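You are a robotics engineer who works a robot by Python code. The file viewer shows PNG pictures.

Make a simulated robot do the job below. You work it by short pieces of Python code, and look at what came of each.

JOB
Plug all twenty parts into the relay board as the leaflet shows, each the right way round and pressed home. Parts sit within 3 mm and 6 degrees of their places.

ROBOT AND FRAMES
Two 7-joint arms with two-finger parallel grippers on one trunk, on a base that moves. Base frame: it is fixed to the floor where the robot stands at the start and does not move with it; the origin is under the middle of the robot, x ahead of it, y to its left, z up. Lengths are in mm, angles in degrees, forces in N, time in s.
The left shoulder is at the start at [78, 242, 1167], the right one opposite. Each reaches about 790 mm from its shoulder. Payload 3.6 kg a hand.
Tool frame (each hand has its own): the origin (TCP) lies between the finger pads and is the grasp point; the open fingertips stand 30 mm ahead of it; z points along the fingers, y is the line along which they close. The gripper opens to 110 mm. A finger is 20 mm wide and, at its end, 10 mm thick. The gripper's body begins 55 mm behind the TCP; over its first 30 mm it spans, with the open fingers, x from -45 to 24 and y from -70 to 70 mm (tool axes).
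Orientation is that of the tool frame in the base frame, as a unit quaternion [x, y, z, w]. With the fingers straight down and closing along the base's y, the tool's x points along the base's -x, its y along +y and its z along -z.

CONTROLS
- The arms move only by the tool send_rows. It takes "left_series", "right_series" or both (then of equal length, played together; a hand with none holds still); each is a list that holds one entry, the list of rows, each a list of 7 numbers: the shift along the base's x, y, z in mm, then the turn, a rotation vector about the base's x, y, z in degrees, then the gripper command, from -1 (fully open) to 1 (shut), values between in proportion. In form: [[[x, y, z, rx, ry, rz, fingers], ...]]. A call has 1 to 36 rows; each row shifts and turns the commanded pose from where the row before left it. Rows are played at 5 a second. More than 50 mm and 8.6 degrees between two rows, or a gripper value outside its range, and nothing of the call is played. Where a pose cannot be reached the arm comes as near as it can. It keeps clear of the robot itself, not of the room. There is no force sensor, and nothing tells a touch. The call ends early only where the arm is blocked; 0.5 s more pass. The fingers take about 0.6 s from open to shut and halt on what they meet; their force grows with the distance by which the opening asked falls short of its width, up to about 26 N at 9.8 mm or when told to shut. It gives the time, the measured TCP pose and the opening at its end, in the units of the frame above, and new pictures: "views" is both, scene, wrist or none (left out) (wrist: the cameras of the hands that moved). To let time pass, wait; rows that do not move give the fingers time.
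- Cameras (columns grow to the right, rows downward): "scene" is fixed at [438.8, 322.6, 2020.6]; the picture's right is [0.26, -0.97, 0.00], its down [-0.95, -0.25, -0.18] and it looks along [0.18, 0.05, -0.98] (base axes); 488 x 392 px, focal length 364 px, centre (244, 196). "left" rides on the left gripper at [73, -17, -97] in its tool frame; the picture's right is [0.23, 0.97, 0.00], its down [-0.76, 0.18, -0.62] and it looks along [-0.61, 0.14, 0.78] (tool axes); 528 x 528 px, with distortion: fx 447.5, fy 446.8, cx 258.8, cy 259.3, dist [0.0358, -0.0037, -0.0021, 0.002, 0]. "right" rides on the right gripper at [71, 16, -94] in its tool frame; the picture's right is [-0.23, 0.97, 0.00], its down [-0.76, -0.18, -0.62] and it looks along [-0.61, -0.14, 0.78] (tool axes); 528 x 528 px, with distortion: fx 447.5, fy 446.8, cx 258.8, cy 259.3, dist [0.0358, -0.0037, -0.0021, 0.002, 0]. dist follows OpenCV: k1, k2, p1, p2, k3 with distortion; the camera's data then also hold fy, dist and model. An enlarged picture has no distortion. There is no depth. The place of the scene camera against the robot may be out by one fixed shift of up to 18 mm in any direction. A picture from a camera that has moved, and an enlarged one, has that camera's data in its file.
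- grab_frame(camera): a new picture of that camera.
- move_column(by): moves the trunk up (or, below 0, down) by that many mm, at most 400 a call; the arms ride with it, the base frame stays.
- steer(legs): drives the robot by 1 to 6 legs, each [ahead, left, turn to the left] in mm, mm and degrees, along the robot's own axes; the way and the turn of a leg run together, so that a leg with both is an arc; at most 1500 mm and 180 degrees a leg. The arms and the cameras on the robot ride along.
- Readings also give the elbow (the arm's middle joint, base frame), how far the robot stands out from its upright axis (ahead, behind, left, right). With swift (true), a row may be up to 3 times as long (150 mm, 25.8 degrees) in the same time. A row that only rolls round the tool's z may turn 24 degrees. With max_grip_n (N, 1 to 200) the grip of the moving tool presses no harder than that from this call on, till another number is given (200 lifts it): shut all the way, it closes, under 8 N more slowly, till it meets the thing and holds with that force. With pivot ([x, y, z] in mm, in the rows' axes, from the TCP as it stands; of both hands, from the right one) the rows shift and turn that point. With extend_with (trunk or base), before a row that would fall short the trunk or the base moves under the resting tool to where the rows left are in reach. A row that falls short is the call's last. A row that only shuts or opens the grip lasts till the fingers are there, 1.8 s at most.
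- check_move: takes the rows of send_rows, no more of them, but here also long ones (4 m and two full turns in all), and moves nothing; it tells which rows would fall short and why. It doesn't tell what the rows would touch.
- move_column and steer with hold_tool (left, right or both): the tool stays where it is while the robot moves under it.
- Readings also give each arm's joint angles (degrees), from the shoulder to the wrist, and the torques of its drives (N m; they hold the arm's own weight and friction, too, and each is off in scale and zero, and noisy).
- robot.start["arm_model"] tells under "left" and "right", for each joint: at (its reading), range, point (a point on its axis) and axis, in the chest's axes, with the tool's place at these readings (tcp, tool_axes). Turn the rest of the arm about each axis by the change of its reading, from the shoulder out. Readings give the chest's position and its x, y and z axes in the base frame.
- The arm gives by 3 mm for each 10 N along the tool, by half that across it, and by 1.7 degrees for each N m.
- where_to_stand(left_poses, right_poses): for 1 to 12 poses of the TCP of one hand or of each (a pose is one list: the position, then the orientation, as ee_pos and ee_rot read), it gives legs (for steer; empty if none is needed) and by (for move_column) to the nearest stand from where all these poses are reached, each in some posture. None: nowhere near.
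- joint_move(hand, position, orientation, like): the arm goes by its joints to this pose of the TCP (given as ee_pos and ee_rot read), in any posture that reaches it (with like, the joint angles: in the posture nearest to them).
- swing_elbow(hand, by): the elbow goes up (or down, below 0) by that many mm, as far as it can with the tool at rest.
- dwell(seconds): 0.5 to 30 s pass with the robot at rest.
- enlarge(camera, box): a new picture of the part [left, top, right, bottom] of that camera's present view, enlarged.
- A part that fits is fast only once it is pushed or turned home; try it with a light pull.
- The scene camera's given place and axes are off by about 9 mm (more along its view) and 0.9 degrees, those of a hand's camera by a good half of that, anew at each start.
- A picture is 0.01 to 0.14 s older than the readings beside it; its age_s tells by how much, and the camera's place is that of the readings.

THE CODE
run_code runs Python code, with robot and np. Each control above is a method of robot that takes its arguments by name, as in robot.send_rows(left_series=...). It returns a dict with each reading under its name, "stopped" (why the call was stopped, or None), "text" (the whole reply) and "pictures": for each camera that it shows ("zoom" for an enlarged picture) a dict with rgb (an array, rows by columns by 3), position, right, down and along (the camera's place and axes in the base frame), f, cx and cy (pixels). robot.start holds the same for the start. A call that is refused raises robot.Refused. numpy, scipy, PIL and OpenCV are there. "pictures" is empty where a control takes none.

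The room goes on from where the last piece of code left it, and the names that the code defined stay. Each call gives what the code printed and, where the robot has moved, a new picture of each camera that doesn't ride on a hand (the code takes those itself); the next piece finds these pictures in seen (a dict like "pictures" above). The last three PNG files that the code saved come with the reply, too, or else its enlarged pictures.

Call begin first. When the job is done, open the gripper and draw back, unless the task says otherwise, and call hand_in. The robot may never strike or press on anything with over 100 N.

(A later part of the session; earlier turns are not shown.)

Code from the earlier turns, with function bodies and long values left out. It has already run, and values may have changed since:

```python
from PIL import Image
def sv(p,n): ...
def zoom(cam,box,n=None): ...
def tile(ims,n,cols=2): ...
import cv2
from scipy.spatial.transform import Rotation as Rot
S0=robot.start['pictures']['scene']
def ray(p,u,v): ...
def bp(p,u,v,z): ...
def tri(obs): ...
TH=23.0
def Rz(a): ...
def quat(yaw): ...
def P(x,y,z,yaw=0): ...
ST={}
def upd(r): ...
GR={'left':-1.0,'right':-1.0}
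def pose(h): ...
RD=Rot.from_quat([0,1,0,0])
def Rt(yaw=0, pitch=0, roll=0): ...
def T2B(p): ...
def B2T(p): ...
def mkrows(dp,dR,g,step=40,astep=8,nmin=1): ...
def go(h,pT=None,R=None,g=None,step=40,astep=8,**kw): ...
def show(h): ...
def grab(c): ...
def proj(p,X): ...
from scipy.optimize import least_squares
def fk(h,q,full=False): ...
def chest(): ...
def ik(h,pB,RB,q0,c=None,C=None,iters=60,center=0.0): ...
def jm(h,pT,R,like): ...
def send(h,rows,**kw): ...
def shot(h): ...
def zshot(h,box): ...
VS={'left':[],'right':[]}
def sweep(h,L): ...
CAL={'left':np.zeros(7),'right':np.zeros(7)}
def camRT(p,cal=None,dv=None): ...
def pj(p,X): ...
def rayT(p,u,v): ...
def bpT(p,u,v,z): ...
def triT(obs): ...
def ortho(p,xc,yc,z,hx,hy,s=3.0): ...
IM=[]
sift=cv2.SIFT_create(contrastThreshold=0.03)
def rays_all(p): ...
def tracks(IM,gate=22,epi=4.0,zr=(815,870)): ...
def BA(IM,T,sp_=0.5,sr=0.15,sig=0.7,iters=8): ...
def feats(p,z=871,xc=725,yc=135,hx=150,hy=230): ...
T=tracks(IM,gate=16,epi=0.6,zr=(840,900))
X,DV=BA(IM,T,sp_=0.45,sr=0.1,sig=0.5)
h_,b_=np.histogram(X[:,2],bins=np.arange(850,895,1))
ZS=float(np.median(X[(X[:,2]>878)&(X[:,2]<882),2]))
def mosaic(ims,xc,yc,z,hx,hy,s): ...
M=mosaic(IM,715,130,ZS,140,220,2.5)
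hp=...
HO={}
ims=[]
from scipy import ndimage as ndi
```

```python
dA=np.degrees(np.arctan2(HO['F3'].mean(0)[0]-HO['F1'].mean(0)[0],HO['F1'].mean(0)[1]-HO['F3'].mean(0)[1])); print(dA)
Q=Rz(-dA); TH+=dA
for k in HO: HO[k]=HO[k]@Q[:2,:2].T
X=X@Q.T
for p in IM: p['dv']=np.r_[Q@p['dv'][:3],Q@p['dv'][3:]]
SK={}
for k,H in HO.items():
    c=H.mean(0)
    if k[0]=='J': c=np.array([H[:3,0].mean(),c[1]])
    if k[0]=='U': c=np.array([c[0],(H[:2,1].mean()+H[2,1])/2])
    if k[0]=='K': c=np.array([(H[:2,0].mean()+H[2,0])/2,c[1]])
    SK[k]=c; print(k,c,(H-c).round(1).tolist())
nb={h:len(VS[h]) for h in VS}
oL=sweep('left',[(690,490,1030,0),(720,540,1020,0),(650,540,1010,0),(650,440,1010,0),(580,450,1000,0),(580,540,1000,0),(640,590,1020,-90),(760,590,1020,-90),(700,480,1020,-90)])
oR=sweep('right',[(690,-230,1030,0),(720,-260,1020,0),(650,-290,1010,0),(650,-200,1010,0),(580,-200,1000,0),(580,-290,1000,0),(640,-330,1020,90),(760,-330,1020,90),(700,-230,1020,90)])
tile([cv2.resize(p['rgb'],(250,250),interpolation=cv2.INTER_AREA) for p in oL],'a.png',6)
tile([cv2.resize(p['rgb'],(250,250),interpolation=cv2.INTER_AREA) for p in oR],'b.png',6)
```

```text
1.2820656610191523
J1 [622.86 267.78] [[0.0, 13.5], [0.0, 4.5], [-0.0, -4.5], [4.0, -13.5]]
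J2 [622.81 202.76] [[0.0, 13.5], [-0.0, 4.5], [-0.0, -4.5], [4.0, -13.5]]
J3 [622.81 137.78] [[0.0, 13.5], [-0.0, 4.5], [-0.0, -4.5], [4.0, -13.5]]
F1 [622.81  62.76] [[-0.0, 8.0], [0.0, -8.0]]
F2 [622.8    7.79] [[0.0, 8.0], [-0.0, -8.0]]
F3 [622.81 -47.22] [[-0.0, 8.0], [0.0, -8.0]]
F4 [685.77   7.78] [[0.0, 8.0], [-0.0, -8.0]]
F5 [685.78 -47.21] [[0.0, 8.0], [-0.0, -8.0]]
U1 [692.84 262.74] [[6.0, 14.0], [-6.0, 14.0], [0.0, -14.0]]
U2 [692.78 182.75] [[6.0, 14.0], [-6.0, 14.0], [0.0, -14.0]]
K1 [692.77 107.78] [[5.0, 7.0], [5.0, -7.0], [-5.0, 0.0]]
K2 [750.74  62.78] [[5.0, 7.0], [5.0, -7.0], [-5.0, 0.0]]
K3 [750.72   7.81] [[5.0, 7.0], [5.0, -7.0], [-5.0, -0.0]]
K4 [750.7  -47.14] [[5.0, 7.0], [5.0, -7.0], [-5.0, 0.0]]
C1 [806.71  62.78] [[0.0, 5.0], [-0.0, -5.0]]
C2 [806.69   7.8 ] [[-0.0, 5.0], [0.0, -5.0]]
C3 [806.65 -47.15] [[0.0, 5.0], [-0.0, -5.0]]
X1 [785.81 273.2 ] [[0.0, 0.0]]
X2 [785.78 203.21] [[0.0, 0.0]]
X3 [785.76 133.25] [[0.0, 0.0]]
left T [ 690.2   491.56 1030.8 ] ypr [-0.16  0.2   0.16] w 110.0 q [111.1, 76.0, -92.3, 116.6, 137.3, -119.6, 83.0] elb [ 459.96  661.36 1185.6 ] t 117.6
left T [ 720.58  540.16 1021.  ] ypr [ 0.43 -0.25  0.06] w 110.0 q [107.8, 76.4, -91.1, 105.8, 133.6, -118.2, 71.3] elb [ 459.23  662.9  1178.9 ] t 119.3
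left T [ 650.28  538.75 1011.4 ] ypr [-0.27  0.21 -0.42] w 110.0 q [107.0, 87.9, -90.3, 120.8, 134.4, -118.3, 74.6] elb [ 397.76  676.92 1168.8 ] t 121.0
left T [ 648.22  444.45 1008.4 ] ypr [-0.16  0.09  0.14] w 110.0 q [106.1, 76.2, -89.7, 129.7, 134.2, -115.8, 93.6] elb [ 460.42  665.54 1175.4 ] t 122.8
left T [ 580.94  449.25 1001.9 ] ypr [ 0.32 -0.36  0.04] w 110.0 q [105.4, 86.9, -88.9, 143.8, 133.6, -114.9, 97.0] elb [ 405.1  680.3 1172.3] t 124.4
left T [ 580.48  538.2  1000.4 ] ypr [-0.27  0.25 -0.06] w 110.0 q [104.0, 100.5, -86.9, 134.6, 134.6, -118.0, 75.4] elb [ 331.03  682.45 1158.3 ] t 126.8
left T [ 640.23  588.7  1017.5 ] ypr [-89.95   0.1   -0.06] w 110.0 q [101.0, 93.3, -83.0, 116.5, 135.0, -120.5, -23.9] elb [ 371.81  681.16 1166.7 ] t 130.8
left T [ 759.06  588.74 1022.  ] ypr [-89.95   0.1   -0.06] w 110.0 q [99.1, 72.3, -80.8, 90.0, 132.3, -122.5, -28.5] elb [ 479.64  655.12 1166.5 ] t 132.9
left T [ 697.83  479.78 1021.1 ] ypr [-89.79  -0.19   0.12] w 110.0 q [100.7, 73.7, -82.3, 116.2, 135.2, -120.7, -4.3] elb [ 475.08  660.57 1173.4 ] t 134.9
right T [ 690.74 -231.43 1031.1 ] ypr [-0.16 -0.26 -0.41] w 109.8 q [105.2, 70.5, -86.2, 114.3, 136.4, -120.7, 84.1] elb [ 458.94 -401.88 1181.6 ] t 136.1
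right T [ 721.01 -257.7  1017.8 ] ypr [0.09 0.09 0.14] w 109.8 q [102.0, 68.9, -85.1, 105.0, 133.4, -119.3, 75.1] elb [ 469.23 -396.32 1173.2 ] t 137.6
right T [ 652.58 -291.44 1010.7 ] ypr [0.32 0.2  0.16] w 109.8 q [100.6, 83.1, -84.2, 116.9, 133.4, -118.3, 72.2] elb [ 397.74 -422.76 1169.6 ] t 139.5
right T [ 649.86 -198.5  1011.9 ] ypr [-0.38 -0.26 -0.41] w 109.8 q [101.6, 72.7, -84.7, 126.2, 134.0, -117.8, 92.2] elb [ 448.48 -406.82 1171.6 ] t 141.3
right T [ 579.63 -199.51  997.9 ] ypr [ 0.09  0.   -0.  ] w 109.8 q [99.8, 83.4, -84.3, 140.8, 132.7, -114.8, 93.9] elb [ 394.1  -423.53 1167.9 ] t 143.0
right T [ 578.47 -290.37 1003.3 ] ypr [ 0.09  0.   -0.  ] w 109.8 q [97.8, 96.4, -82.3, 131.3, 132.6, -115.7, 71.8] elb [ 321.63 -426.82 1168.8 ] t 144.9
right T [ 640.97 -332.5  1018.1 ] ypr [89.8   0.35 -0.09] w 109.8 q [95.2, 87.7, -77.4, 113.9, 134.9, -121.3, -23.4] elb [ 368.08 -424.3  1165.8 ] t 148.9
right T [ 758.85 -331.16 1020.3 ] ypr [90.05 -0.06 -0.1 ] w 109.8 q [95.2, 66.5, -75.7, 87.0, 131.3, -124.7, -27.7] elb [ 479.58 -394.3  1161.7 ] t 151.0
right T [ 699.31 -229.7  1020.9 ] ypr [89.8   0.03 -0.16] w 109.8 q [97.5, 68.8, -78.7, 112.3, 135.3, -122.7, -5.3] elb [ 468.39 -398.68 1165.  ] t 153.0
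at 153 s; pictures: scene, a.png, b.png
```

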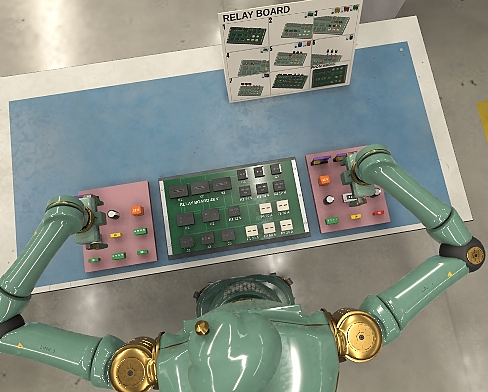

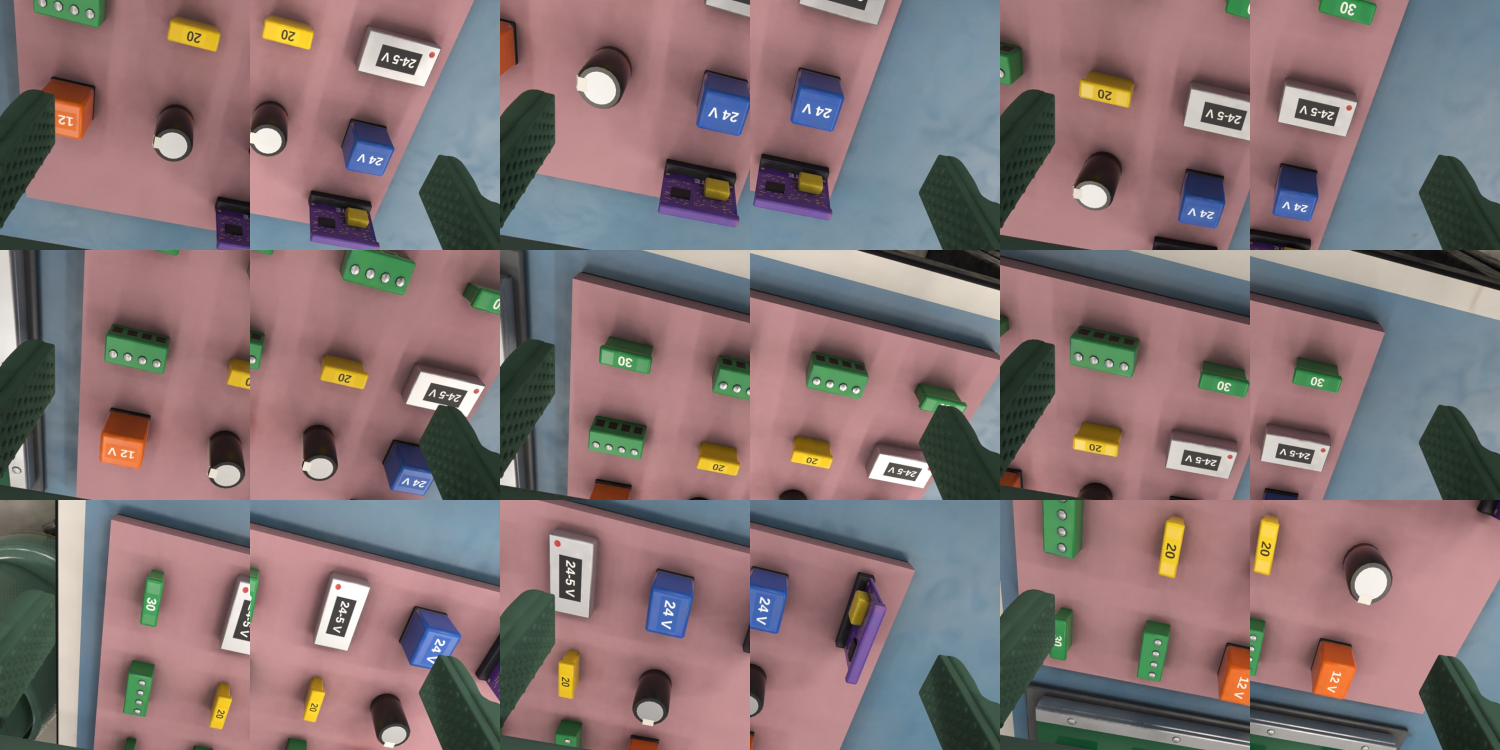

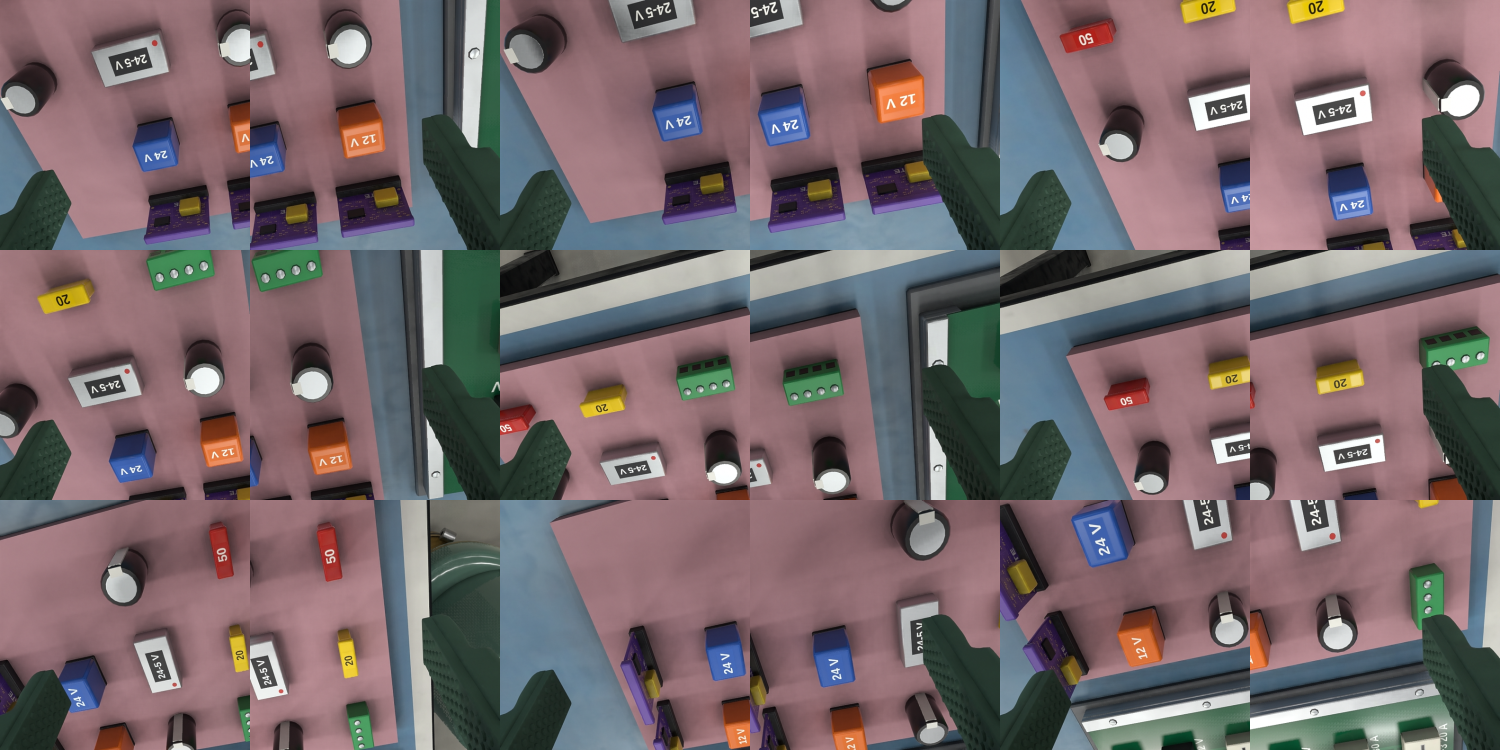

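```python
for k in ('X1','X2','X3'): SK[k]=SK[k]-[0,0.45]
TR={}
for h,yc in (('left',490),('right',-260)):
    L=[]
    for vi,v in enumerate(VS[h]):
        if vi<nb[h]: continue
        for p in v: p['vid']=(h,vi); feats(p,z=885,xc=725,yc=yc,hx=170,hy=160); L.append(p)
    TR[h]=L
cal0={h:CAL[h].copy() for h in CAL}
ALL=IM+TR['left']+TR['right']; n0=len(IM); n1=n0+len(TR['left'])
TL=tracks(TR['left'],gate=25,epi=2.0,zr=(840,930)); TRr=tracks(TR['right'],gate=25,epi=2.0,zr=(840,930))
TA=T+[[(i+n0,k) for i,k in g] for g in TL]+[[(i+n1,k) for i,k in g] for g in TRr]
XA,DV=BA(ALL,TA,sp_=0.5,sr=0.07,sig=0.5)
print(abs(XA[:len(T)]-X).mean(0),(XA[:len(T)]-X).mean(0))
Xt=XA[len(T):]
h_,b_=np.histogram(Xt[:,2],bins=np.arange(840,930,1)); print({a:b for a,b in zip(b_.tolist(),h_.tolist()) if b})
tile([mosaic(TR['left'],725,490,885,160,140,2.5),mosaic(TR['right'],725,-260,885,160,140,2.5)],'a.png')
```

```text
2363 matches 133 tracks 837 obs
3053 matches 181 tracks 1083 obs
median px 0.13765429885010344 90% 0.4440205097666977
cal [[ -0.29   0.16  -0.17   0.1    6.2   -3.83   0.03]
 [  0.22   0.01   0.04   5.27   0.18 -16.11   0.05]] 
sd [[0.02 0.04 0.04 0.18 0.63 0.83 0.04]
 [0.02 0.04 0.04 0.18 0.63 0.83 0.04]]
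dv rms [0.05 0.04 0.05 0.46 0.56 0.51]
[0.07 0.06 0.08] [-0.07  0.04 -0.08]
{840: 1, 859: 1, 860: 5, 861: 3, 862: 3, 865: 1, 866: 1, 875: 118, 876: 4, 878: 1, 881: 1, 882: 3, 883: 43, 884: 1, 892: 2, 894: 1, 896: 90, 897: 4, 899: 3, 900: 18, 901: 8, 902: 1}
at 153 s; pictures: a.png
```

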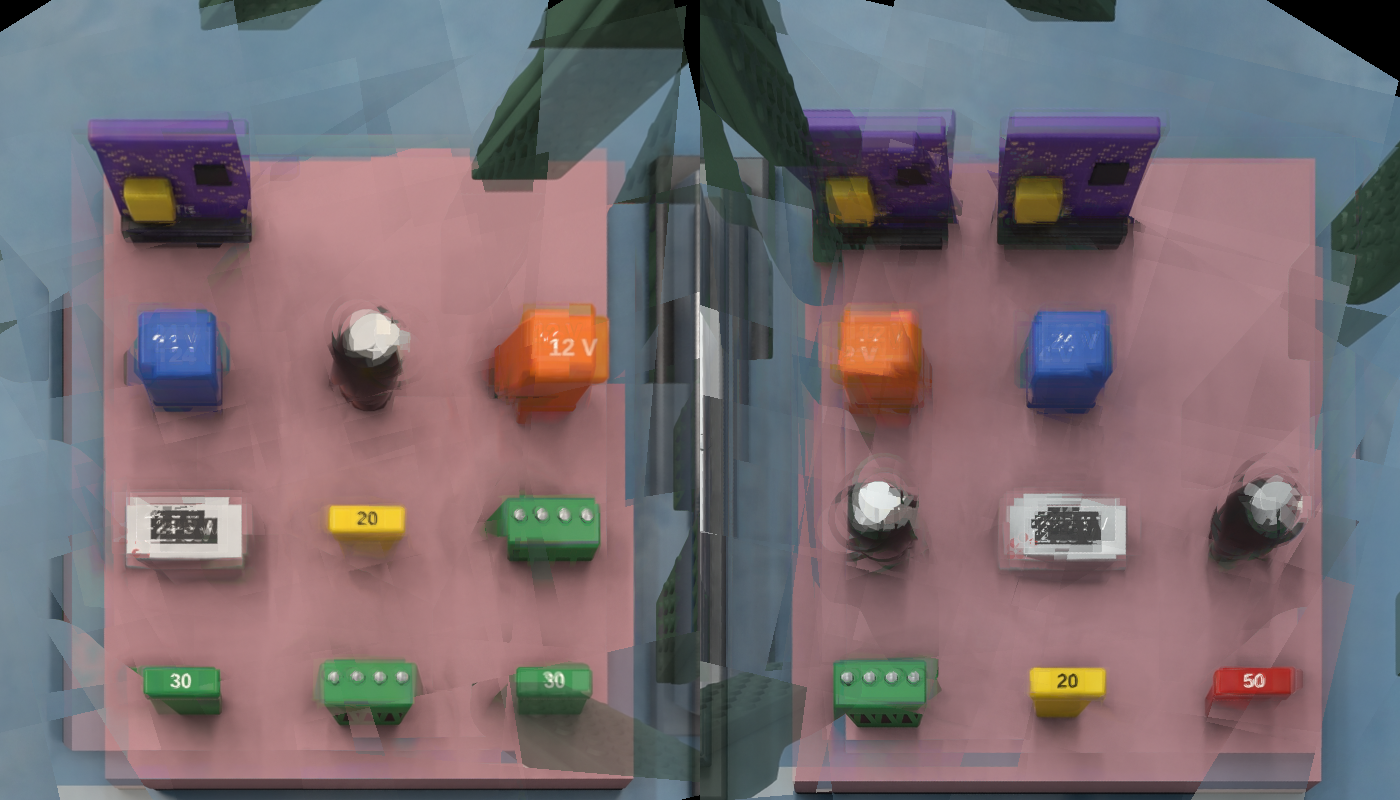

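```python
def gl(r,c,h): return np.array([612.5+65*r,(557.5-75*c) if h=='left' else (-192.5-75*c)])
PARTS={'gA':('left',0,0,'F'),'jA':('left',0,1,'J'),'gB':('left',0,2,'F'),'uL':('left',1,0,'U'),'yL':('left',1,1,'F'),'jB':('left',1,2,'J'),'bL':('left',2,0,'K'),'cL':('left',2,1,'C'),'oL':('left',2,2,'K'),'xL':('left',3,0,'X'),
'jR':('right',0,0,'J'),'yR':('right',0,1,'F'),'rR':('right',0,2,'F'),'cA':('right',1,0,'C'),'uR':('right',1,1,'U'),'cB':('right',1,2,'C'),'oR':('right',2,0,'K'),'bR':('right',2,1,'K'),'xA':('right',3,0,'X'),'xB':('right',3,1,'X')}
for k,(h,r,c,t) in PARTS.items():
    g=gl(r,c,h); m=(abs(Xt[:,:2]-g)<[20,28]).all(1); print(k,g,m.sum(),np.sort(Xt[m,2]).round(1)[::max(1,m.sum()//8)])
TOP=dict(F=883.5,J=883.5,U=875.6,K=896.5,C=900.7,X=910)
ims=[]
for k,(h,r,c,t) in PARTS.items():
    g=gl(r,c,h); m=mosaic(TR[h],g[0],g[1],TOP[t],20,32,6).copy()
    cv2.line(m,(192,0),(192,240),(255,0,0),1); cv2.line(m,(0,120),(384,120),(255,0,0),1); cv2.putText(m,k,(5,20),0,0.7,(0,0,0),2); ims.append(m)
tile(ims,'a.png',4)
```

```text
gA [612.5 557.5] 6 [883.7 883.8 883.8 883.8 883.8 883.8]
jA [612.5 482.5] 0 []
gB [612.5 407.5] 0 []
uL [677.5 557.5] 58 [875.3 875.8 875.8 875.8 875.8 875.8 875.9 875.9 876. ]
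yL [677.5 482.5] 19 [882.3 883.  883.7 883.7 883.7 883.8 883.8 883.8 883.8 883.9]
jB [677.5 407.5] 0 []
bL [742.5 557.5] 31 [861.5 896.7 896.7 896.7 896.8 896.8 896.8 896.8 896.8 896.8 896.9]
cL [742.5 482.5] 5 [899.6 900.4 900.4 900.8 901.2]
oL [742.5 407.5] 14 [860.6 861.3 865.8 896.5 896.6 896.6 896.6 896.6 896.6 896.6 896.6 896.6 896.6 896.6]
xL [807.5 557.5] 0 []
jR [ 612.5 -192.5] 0 []
yR [ 612.5 -267.5] 12 [883.6 883.6 883.8 883.8 883.8 883.8 883.8 883.8 883.8 883.9 883.9 884. ]
rR [ 612.5 -342.5] 10 [883.8 883.8 883.8 883.8 883.8 883.8 883.8 883.8 883.8 883.9]
cA [ 677.5 -192.5] 13 [899.6 900.3 900.4 900.6 900.6 900.7 900.7 900.7 900.8 900.9 900.9 901.1 901.2]
uR [ 677.5 -267.5] 71 [838.8 875.5 875.7 875.8 875.8 875.9 875.9 875.9 876.1]
cB [ 677.5 -342.5] 9 [900.6 900.6 900.7 900.9 901.  901.1 901.1 901.1 901.2]
oR [ 742.5 -192.5] 27 [860.5 896.7 896.8 896.9 896.9 896.9 896.9 896.9 897. ]
bR [ 742.5 -267.5] 33 [860.8 892.5 896.7 896.8 896.8 896.8 896.8 896.8 897. ]
xA [ 807.5 -192.5] 3 [860.5 894.8 902.4]
xB [ 807.5 -267.5] 1 [862.5]
at 153 s; pictures: a.png
```

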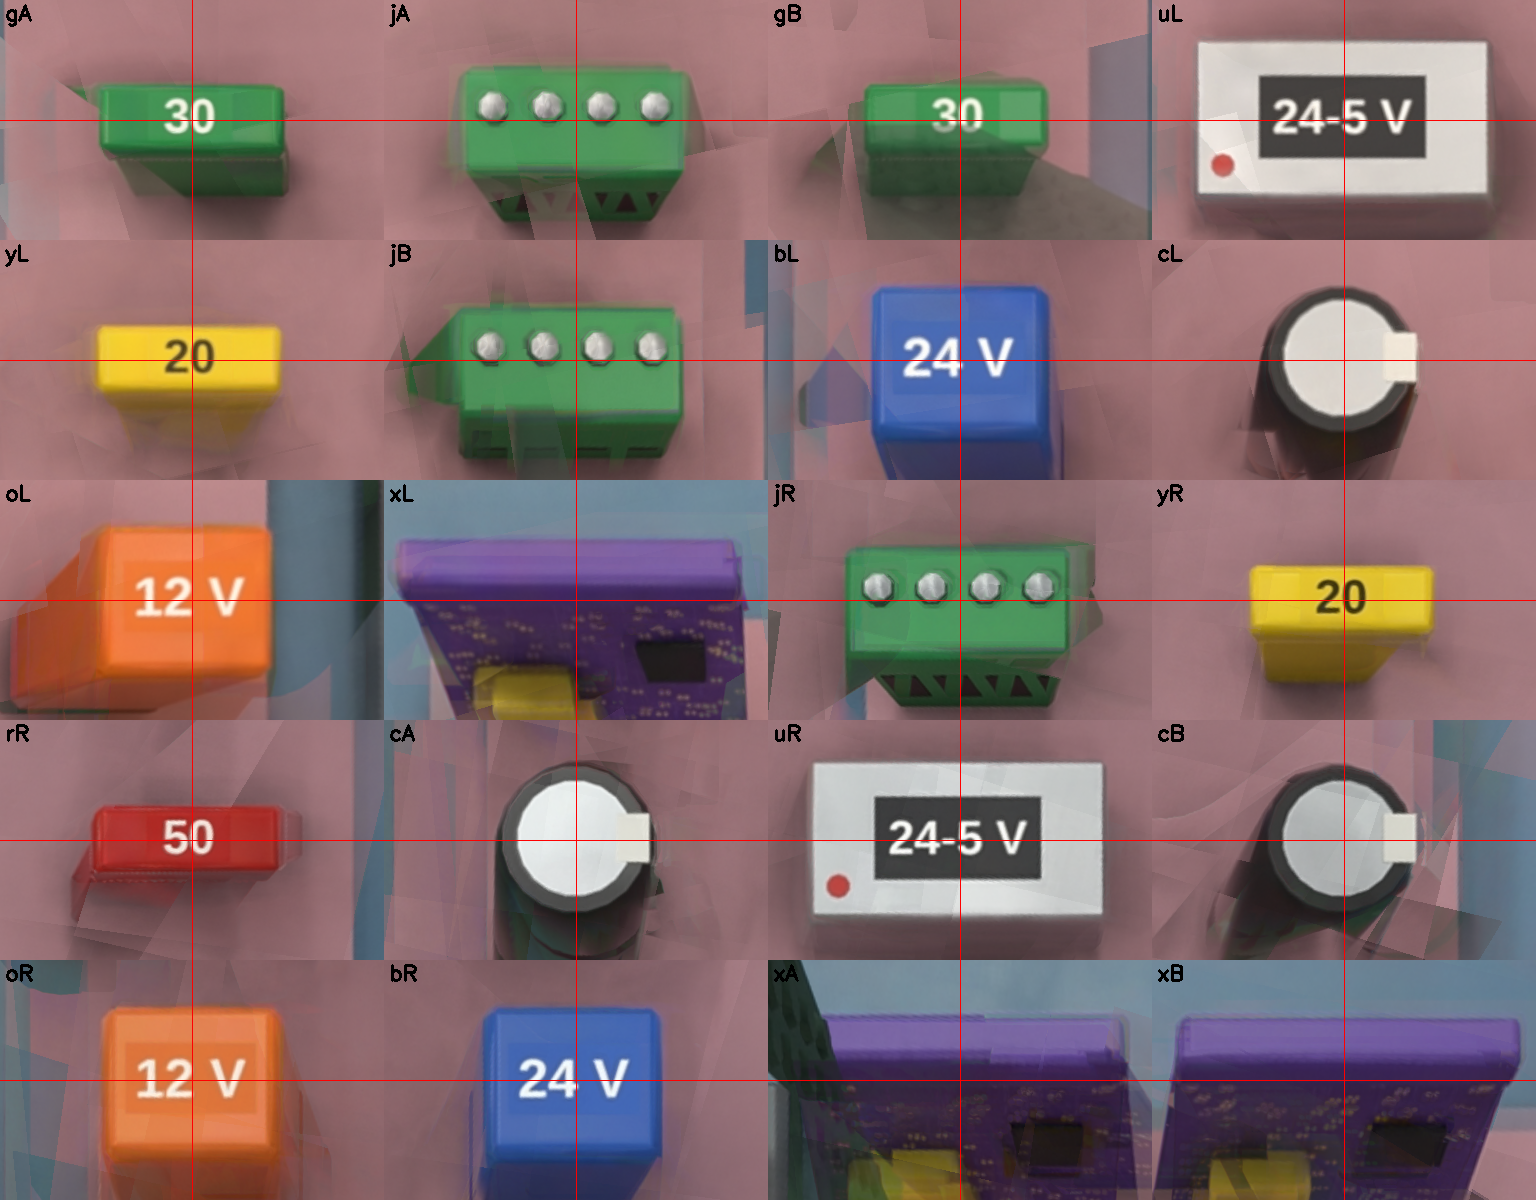

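```python
PT={k:gl(r,c,h)+[0.35,0.35] for k,(h,r,c,t) in PARTS.items()}
for uv in [(229,103),(350,85)]: print(B2T(bp(S0,*uv,850)))
go('right',[720,-150,1060],Rt(0)); go('right',[830,-20,1130],Rt(10,-38)); show('right')
upd(robot.dwell(seconds=0.6)); a=shot('right'); sv(a,'a.png')
```

```text
[1078.38   75.3   850.  ]
[1075.65 -349.06  850.  ]
right T [ 831.24  -18.24 1132.4 ] ypr [  9.77 -38.24  -0.17] w 109.8 q [115.1, 35.5, -87.5, 106.8, 101.1, -101.7, 92.2] elb [ 592.36 -279.52 1240.5 ] t 157.5
at 158 s; pictures: scene, a.png
```

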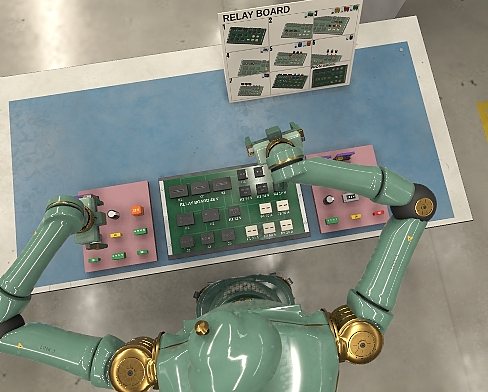

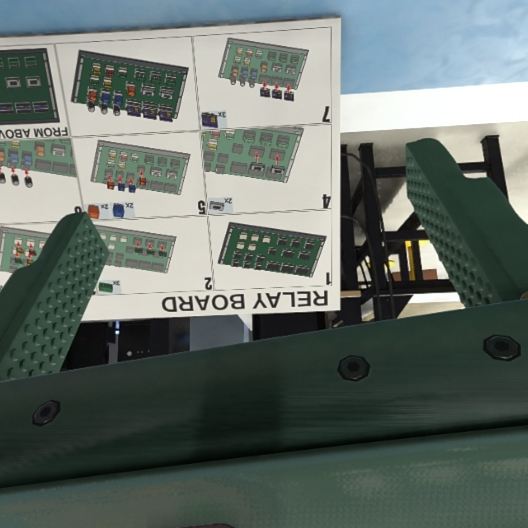

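```python
go('right',[830,-150,1110],Rt(8,-38)); show('right')
upd(robot.dwell(seconds=0.6)); a=shot('right'); 
rot=lambda p:p['rgb'][::-1,::-1]
tile([rot(a),rot(zoom('right',[60,40,220,200])),rot(zoom('right',[190,40,350,200])),rot(zoom('right',[90,180,250,340])),rot(zoom('right',[220,150,380,310])),rot(zoom('right',[310,20,490,200]))],'a.png',3)
```

```text
right T [ 830.44 -149.86 1109.  ] ypr [  8.25 -37.99   0.32] w 109.8 q [108.5, 56.5, -83.4, 110.9, 97.3, -93.7, 74.4] elb [ 526.16 -361.56 1199.2 ] t 159.3
at 160 s; pictures: scene, a.png
```

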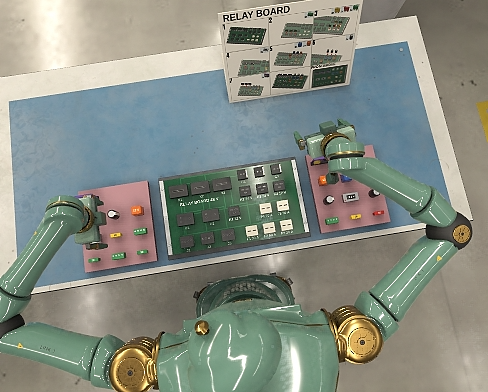

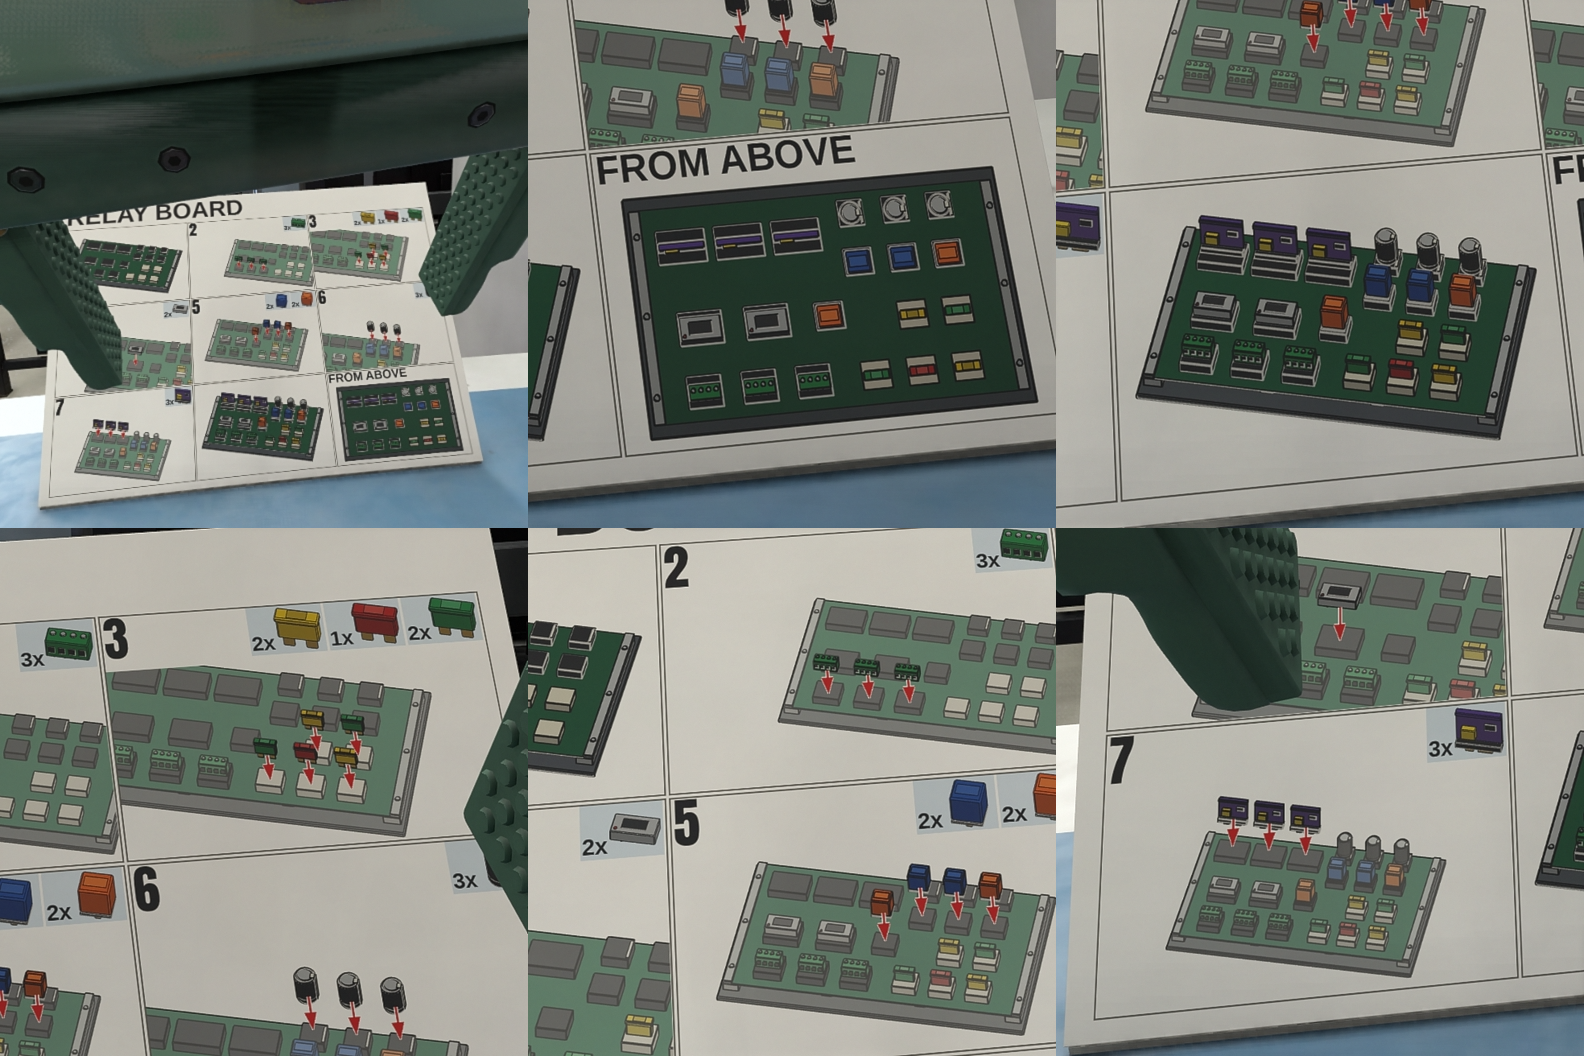

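```python
tile([rot(zoom('right',[130,60,200,130])),rot(zoom('right',[75,90,145,160])),rot(zoom('right',[260,80,330,150]))],'a.png',3)
def elev(p,x,yc,zc,hy,hz,s=6):
    H,W=int(2*hz*s),int(2*hy*s); zs=zc+hz-(np.arange(H)+.5)/s; ys=yc+hy-(np.arange(W)+.5)/s
    Xg=np.stack([np.full(H*W,x),np.tile(ys,H),np.repeat(zs,W)],1)
    uv=pj(p,Xg).reshape(H,W,2).astype(np.float32)
    im=cv2.remap(p['rgb'],uv[...,0],uv[...,1],cv2.INTER_LINEAR)
    for z in range(int(np.ceil((zc-hz)/10)*10),int(zc+hz),10):
        v=int((zc+hz-z)*s); cv2.line(im,(0,v),(25,v),(255,255,0),1); cv2.putText(im,str(z),(0,v-2),0,0.4,(255,255,255))
    return im
ims=[]
for k,dx,i in [('jA',8,10),('yL',5,10),('uL',12.5,10),('bL',12,4),('cL',0,4),('xL',2,0),('xL',2,2),('gA',5,11)]:
    ims.append(elev(TR['left'][i],PT[k][0]-dx,PT[k][1],890,32,36))
tile(ims,'b.png',4)
go('right',[720,-150,1060],Rt(0));
```

```text
at 161 s; pictures: scene, a.png, b.png
```

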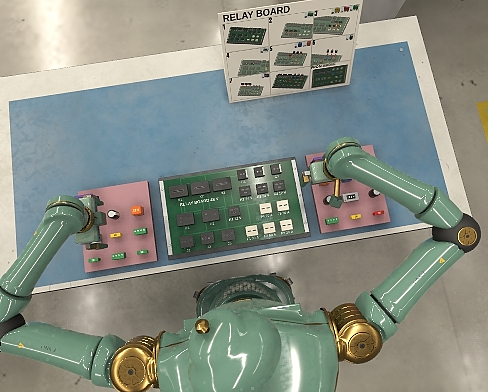

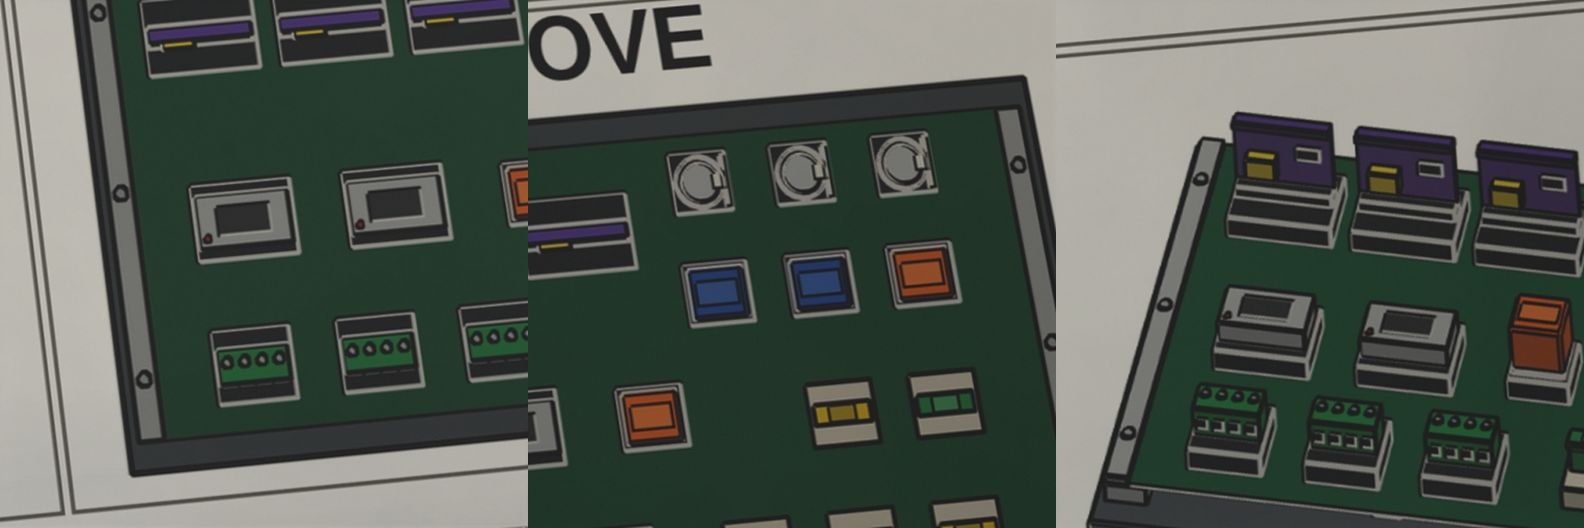

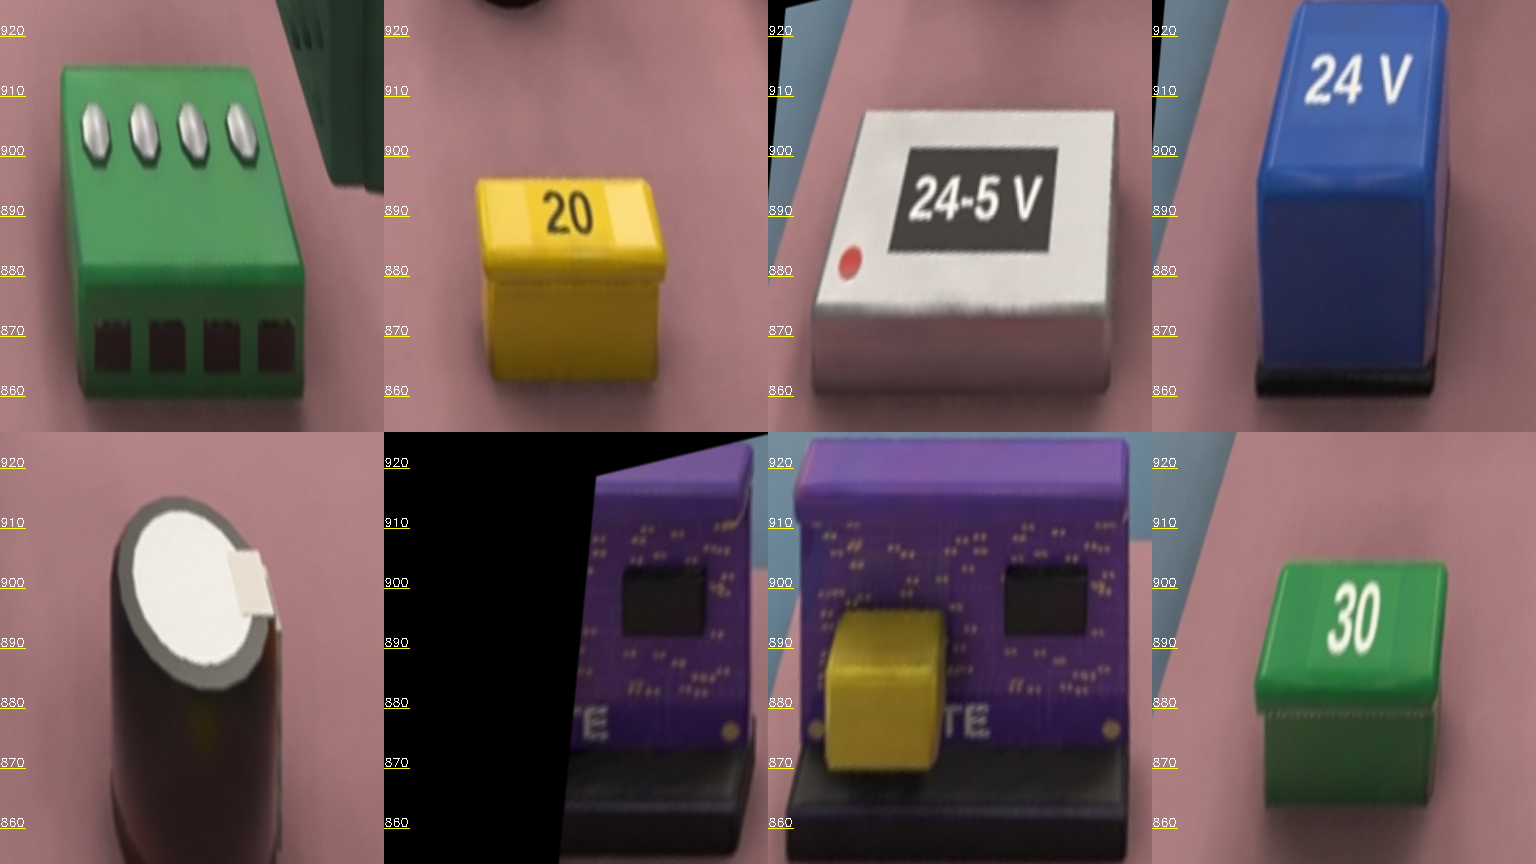

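```python
EX={}
for h in VS:
    Rs=[];ts=[]
    for v in VS[h]:
        p=v[0]; R=np.array([p['right'],p['down'],p['along']],float).T
        Rs.append(p['tR'].inv()*Rot.from_matrix(R)); ts.append(p['tR'].inv().apply(np.array(p['position'])-p['tp']))
    R=Rot.concatenate(Rs).mean().as_matrix(); t=np.mean(ts,0); print(h,t,np.std(ts,0))
    c=CAL[h]; EX[h]=(R@cv2.Rodrigues(np.radians(c[:3]))[0],t+R@c[3:6]); print(' true',EX[h][1])
def toolT(p):
    R,t,_=camRT(p); Re,te=EX[p['hand']]; Rt_=R@Re.T; return t-Rt_@te,Rt_
def pjtool(p,Xt_):
    t,R=toolT(p); return pj(p,np.atleast_2d(Xt_)@R.T+t)
def gcmd(w): return float(np.clip(1-2*w/110,-1,1))
def grip(h,g,n=1,**kw):
    GR[h]=g; return send(h,[[0,0,0,0,0,0,g]]*n,**kw)
def poly(im,uv,col=(255,0,0),closed=True):
    cv2.polylines(im,[np.round(uv*16).astype(np.int32)],closed,col,1,cv2.LINE_AA,4)
def fingers(p,im,w):
    for s in (1,-1):
        poly(im,pjtool(p,[[10,s*w/2,0],[10,s*w/2,30],[-10,s*w/2,30],[-10,s*w/2,0]]),closed=False)
        poly(im,pjtool(p,[[10,s*w/2,30],[10,s*(w/2+10),30],[10,s*(w/2+10),20]]),(255,255,0),closed=False)
go('left',[680,480,1020],Rt(0))
ims=[]
for w in (110,40,12):
  for h in ('left','right'):
    grip(h,gcmd(w),2); upd(robot.dwell(seconds=0.5)); print(h,ST[h+'_width'])
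    p=zshot(h,[0,0,528,528] if w==110 else [130,90,380,340]); im=p['rgb'].copy(); fingers(p,im,ST[h+'_width']); ims.append(im)
tile([ims[i] for i in (0,2,4,1,3,5)],'a.png',3)
```

```text
left [ 72.89 -16.85 -96.85] [0.74 0.91 0.63]
 true [  70.52  -16.2  -103.71]
right [ 70.75  16.68 -94.15] [0.67 1.09 0.87]
 true [  79.19   24.06 -106.85]
left 110.0
right 109.8
left 40.5
right 40.6
left 12.5
right 12.5
at 172 s; pictures: scene, a.png
```

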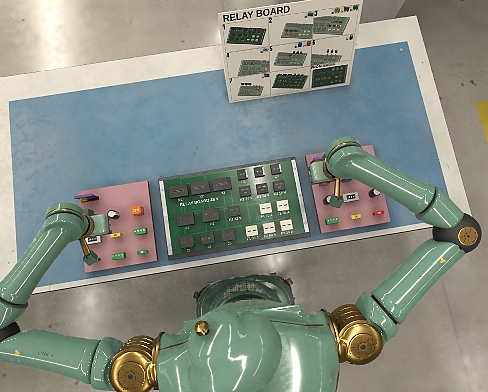

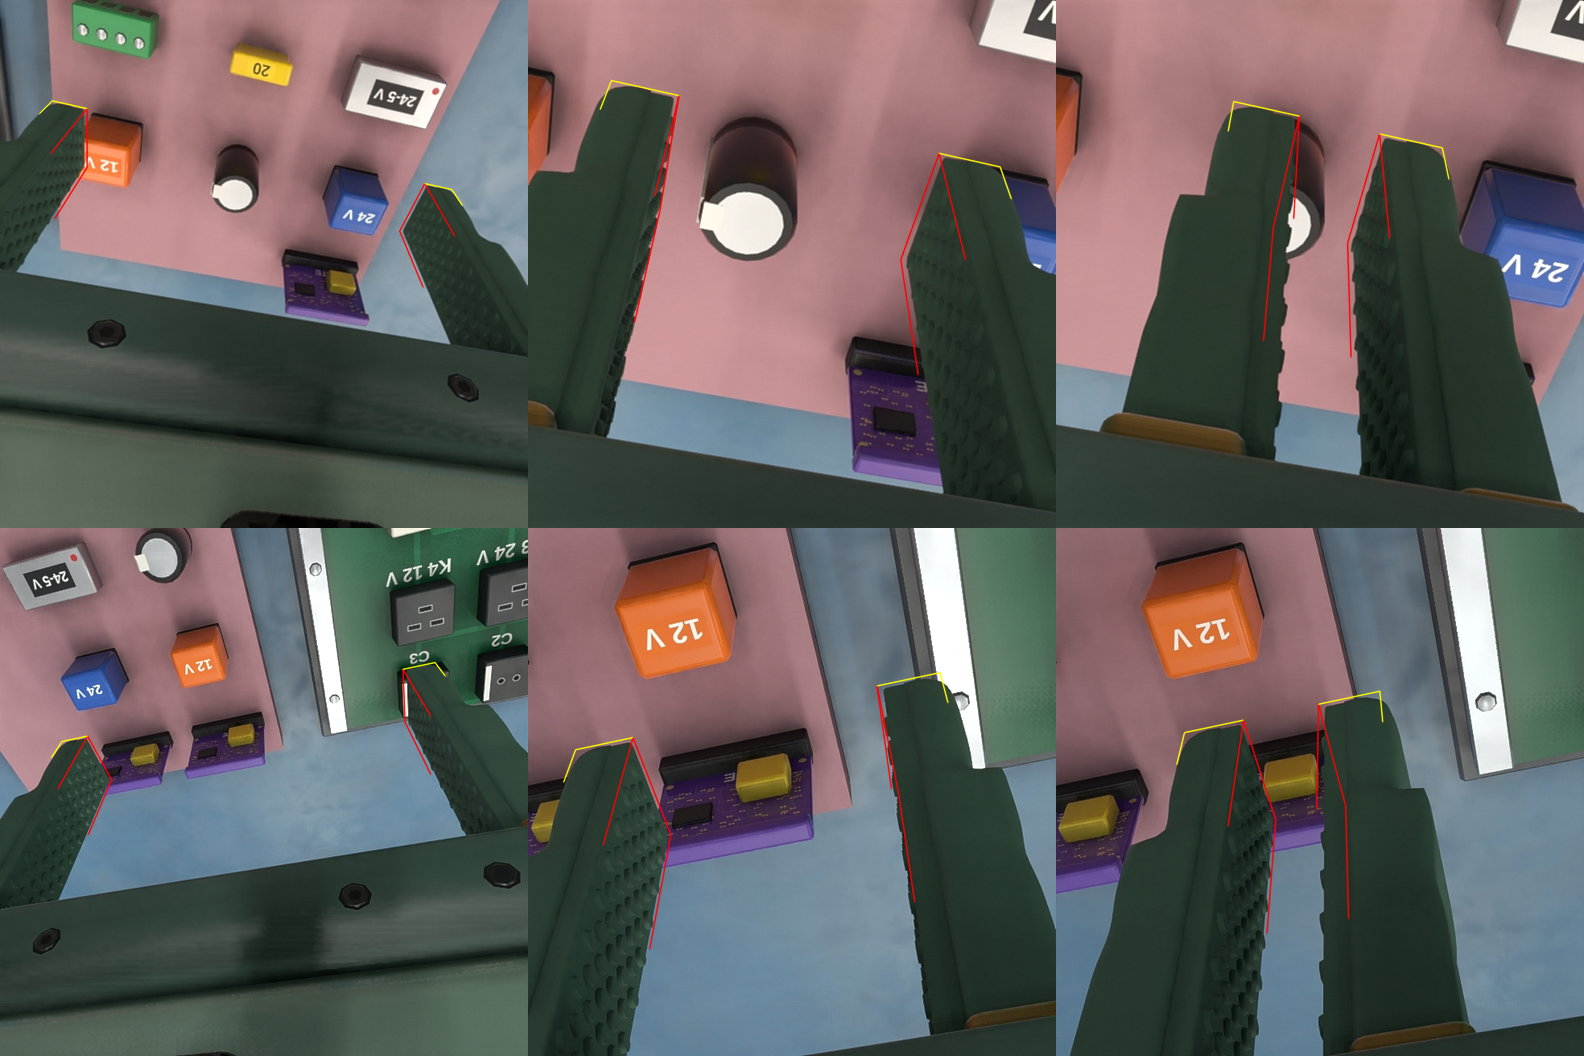

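```python
MAPX=[];MAPD=[];MAPI=[]
for ti,g in enumerate(TA):
    e=[np.linalg.norm(pj(ALL[i],XA[ti])[0]-ALL[i]['kuv'][k]) for i,k in g]
    if np.median(e)>0.5: continue
    for (i,k),ee in zip(g,e):
        if ee<1: MAPD.append(ALL[i]['kde'][k]); MAPI.append(len(MAPX))
    MAPX.append(XA[ti])
MAPX=np.array(MAPX); MAPD=np.array(MAPD); MAPI=np.array(MAPI); print(len(MAPX))
MAPOK=np.ones(len(MAPX),bool)
def locate(ps,verbose=True,gate=4.0):
    """refine the pose of pictures ps (same instant) against the map"""
    for p in ps: p['dv']=np.zeros(6)
    t,R=toolT(ps[0]); ct=camRT(ps[0])[1]; f=(t-ct)[:2]; c=t[:2]+f/np.linalg.norm(f)*(ct[2]-870-110)*0.45
    obs=[]
    for p in ps:
        try: feats(p,z=871 if abs(t[1]-110)<230 else 885,xc=c[0],yc=c[1],hx=95,hy=110)
        except Exception as e: continue
        uv=pj(p,MAPX); sc=p['f']/np.linalg.norm(MAPX-ct,axis=1)
        vis=MAPOK&(uv>0).all(1)&(uv<528).all(1); m=vis[MAPI]
        if not m.any(): continue
        idx=MAPI[m]; S=np.sqrt(np.maximum(2-2*p['kde']@MAPD[m].T,0))
        D=np.linalg.norm(p['kuv'][:,None]-uv[idx][None],axis=2)/sc[idx]; S[D>gate]=9
        b=S.argmin(1); bs=S.min(1)
        for k in np.where(bs<0.3)[0]: obs.append((p,MAPX[idx[b[k]]],p['kuv'][k],sc[idx[b[k]]]))
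    if len(obs)<6:
        if verbose: print('locate: few',len(obs))
        return None
    def res(dv):
        out=[]
        for p in ps:
            o=[x for x in obs if x[0] is p]
            if not o: continue
            p['dv']=dv; out.append(((pj(p,np.array([x[1] for x in o]))-np.array([x[2] for x in o]))/np.array([x[3] for x in o])[:,None]))
        return np.vstack(out)
    dv=np.zeros(6); 
    for k in (2,1,0.5,0.25,0.12,0.12):
        e=np.linalg.norm(res(dv),axis=1); w=1/(1+(e/k)**2)/0.08
        dv=least_squares(lambda d:np.r_[(res(d)*w[:,None]).ravel(),d[:3]/0.12,d[3:]/0.8],dv,diff_step=None,x_scale=1).x
    e=np.linalg.norm(res(dv),axis=1); n=(e<0.2).sum()
    if verbose: print('locate: %d/%d in, dv'%(n,len(e)),dv)
    if n<6:
        for p in ps: p['dv']=np.zeros(6)
        return None
    return toolT(ps[0])
def ypr(R): return (Rot.from_matrix(R)*RD.inv()).as_euler('zyx',degrees=True)
CB={'left':[100,0,400,300],'right':[110,0,410,300]}
def where(h,verbose=False):
    p=zshot(h,CB[h]); o=locate([p],verbose)
    t,R=toolT(p); return t,R,p,o is not None
h='left'
go(h,[640,300,1020],Rt(0),g=gcmd(50)); go(h,[640,230,950],Rt(0))
def rep(tag):
    t,R,p,ok=where(h); print(tag,'true',t,ypr(R),ok,'read',B2T(pose(h)[0]),'dv',p['dv'][3:],'chest',B2T(ST['chest position']),ST['time']); return t
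rep('start'); upd(robot.dwell(seconds=1)); t0=rep('dwell')
def rel(h,d,rv=(0,0,0),n=1,**kw):
    return send(h,[list(map(float,T2B(d)/n))+list(map(float,T2B(rv)/n))+[GR[h]]]*n,**kw)
for d in ([0,0,0],[1,0,0],[1,0,0],[-1,0,0],[0,1,0],[0,-2,0],[0,0,-10],[0,0,-10],[0,0,20],[0,0,0]):
    rel(h,d); t=rep(str(d)); print('    moved',t-t0); t0=t
```

```text
1455
start true [641.64 232.65 950.5 ] [-0.09  0.3   0.23] True read [643.18 234.12 950.4 ] dv [-0.06 -1.47 -0.24] chest [ 325.4   128.67 1166.9 ] 174.2
dwell true [641.51 233.01 950.83] [-0.1   0.22  0.08] True read [643.13 234.25 950.6 ] dv [-0.    0.87 -0.46] chest [ 325.31  128.71 1166.9 ] 175.2
[0, 0, 0] true [641.55 233.02 950.84] [-0.1   0.21  0.07] True read [643.17 234.34 950.6 ] dv [-0.07  0.94 -0.47] chest [ 325.27  128.62 1166.9 ] 175.4
    moved [0.04 0.01 0.  ]
[1, 0, 0] true [643.01 232.88 951.36] [-0.08  0.21  0.06] True read [643.68 232.8  951.2 ] dv [ 1.62 -0.64 -0.74] chest [ 325.31  128.71 1166.9 ] 175.9
    moved [ 1.46 -0.14  0.52]
[1, 0, 0] true [643.96 233.5  950.97] [-0.08  0.26  0.06] True read [644.5  233.41 951.3 ] dv [ 0.98 -0.35 -0.57] chest [ 325.31  128.71 1166.9 ] 176.6
    moved [ 0.95  0.62 -0.39]
[-1, 0, 0] true [642.38 233.27 951.33] [-0.11  0.19  0.11] True read [642.51 234.09 951.1 ] dv [-0.05  0.37 -0.3 ] chest [ 325.27  128.62 1166.9 ] 177.2
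    moved [-1.58 -0.23  0.36]
[0, 1, 0] true [643.88 235.36 951.4 ] [-0.08  0.24  0.07] True read [643.55 234.94 951.4 ] dv [-0.06  0.16 -0.47] chest [ 325.31  128.71 1166.9 ] 177.7
    moved [1.5  2.09 0.07]
[0, -2, 0] true [642.82 232.82 951.82] [-0.12  0.2   0.1 ] True read [643.01 231.56 952.6 ] dv [0.93 0.17 0.59] chest [ 325.36  128.58 1166.9 ] 178.3
    moved [-1.06 -2.53  0.42]
[0, 0, -10] true [642.64 234.47 940.72] [-0.07  0.23  0.07] True read [642.19 236.32 939.4 ] dv [ 0.39  0.36 -0.06] chest [ 325.4   128.67 1166.8 ] 178.9
    moved [ -0.18   1.64 -11.09]
[0, 0, -10] true [642.71 235.1  930.47] [-0.12  0.22  0.08] True read [642.36 234.49 931.1 ] dv [ 0.46 -0.1  -0.62] chest [ 325.4   128.67 1166.8 ] 179.5
    moved [  0.07   0.63 -10.25]
[0, 0, 20] true [643.95 234.8  951.44] [-0.09  0.14  0.04] True read [644.76 234.94 952.6 ] dv [-0.2   0.34 -0.14] chest [ 325.27  128.62 1166.9 ] 180.2
    moved [ 1.23 -0.3  20.97]
[0, 0, 0] true [644.26 234.81 951.19] [-0.09  0.22  0.07] True read [644.85 234.9  952.4 ] dv [ 0.2   0.44 -0.21] chest [ 325.27  128.62 1166.9 ] 180.4
    moved [ 0.31  0.01 -0.25]
at 180 s; pictures: scene, 334_zoom.png, 336_zoom.png, 338_zoom.png
```

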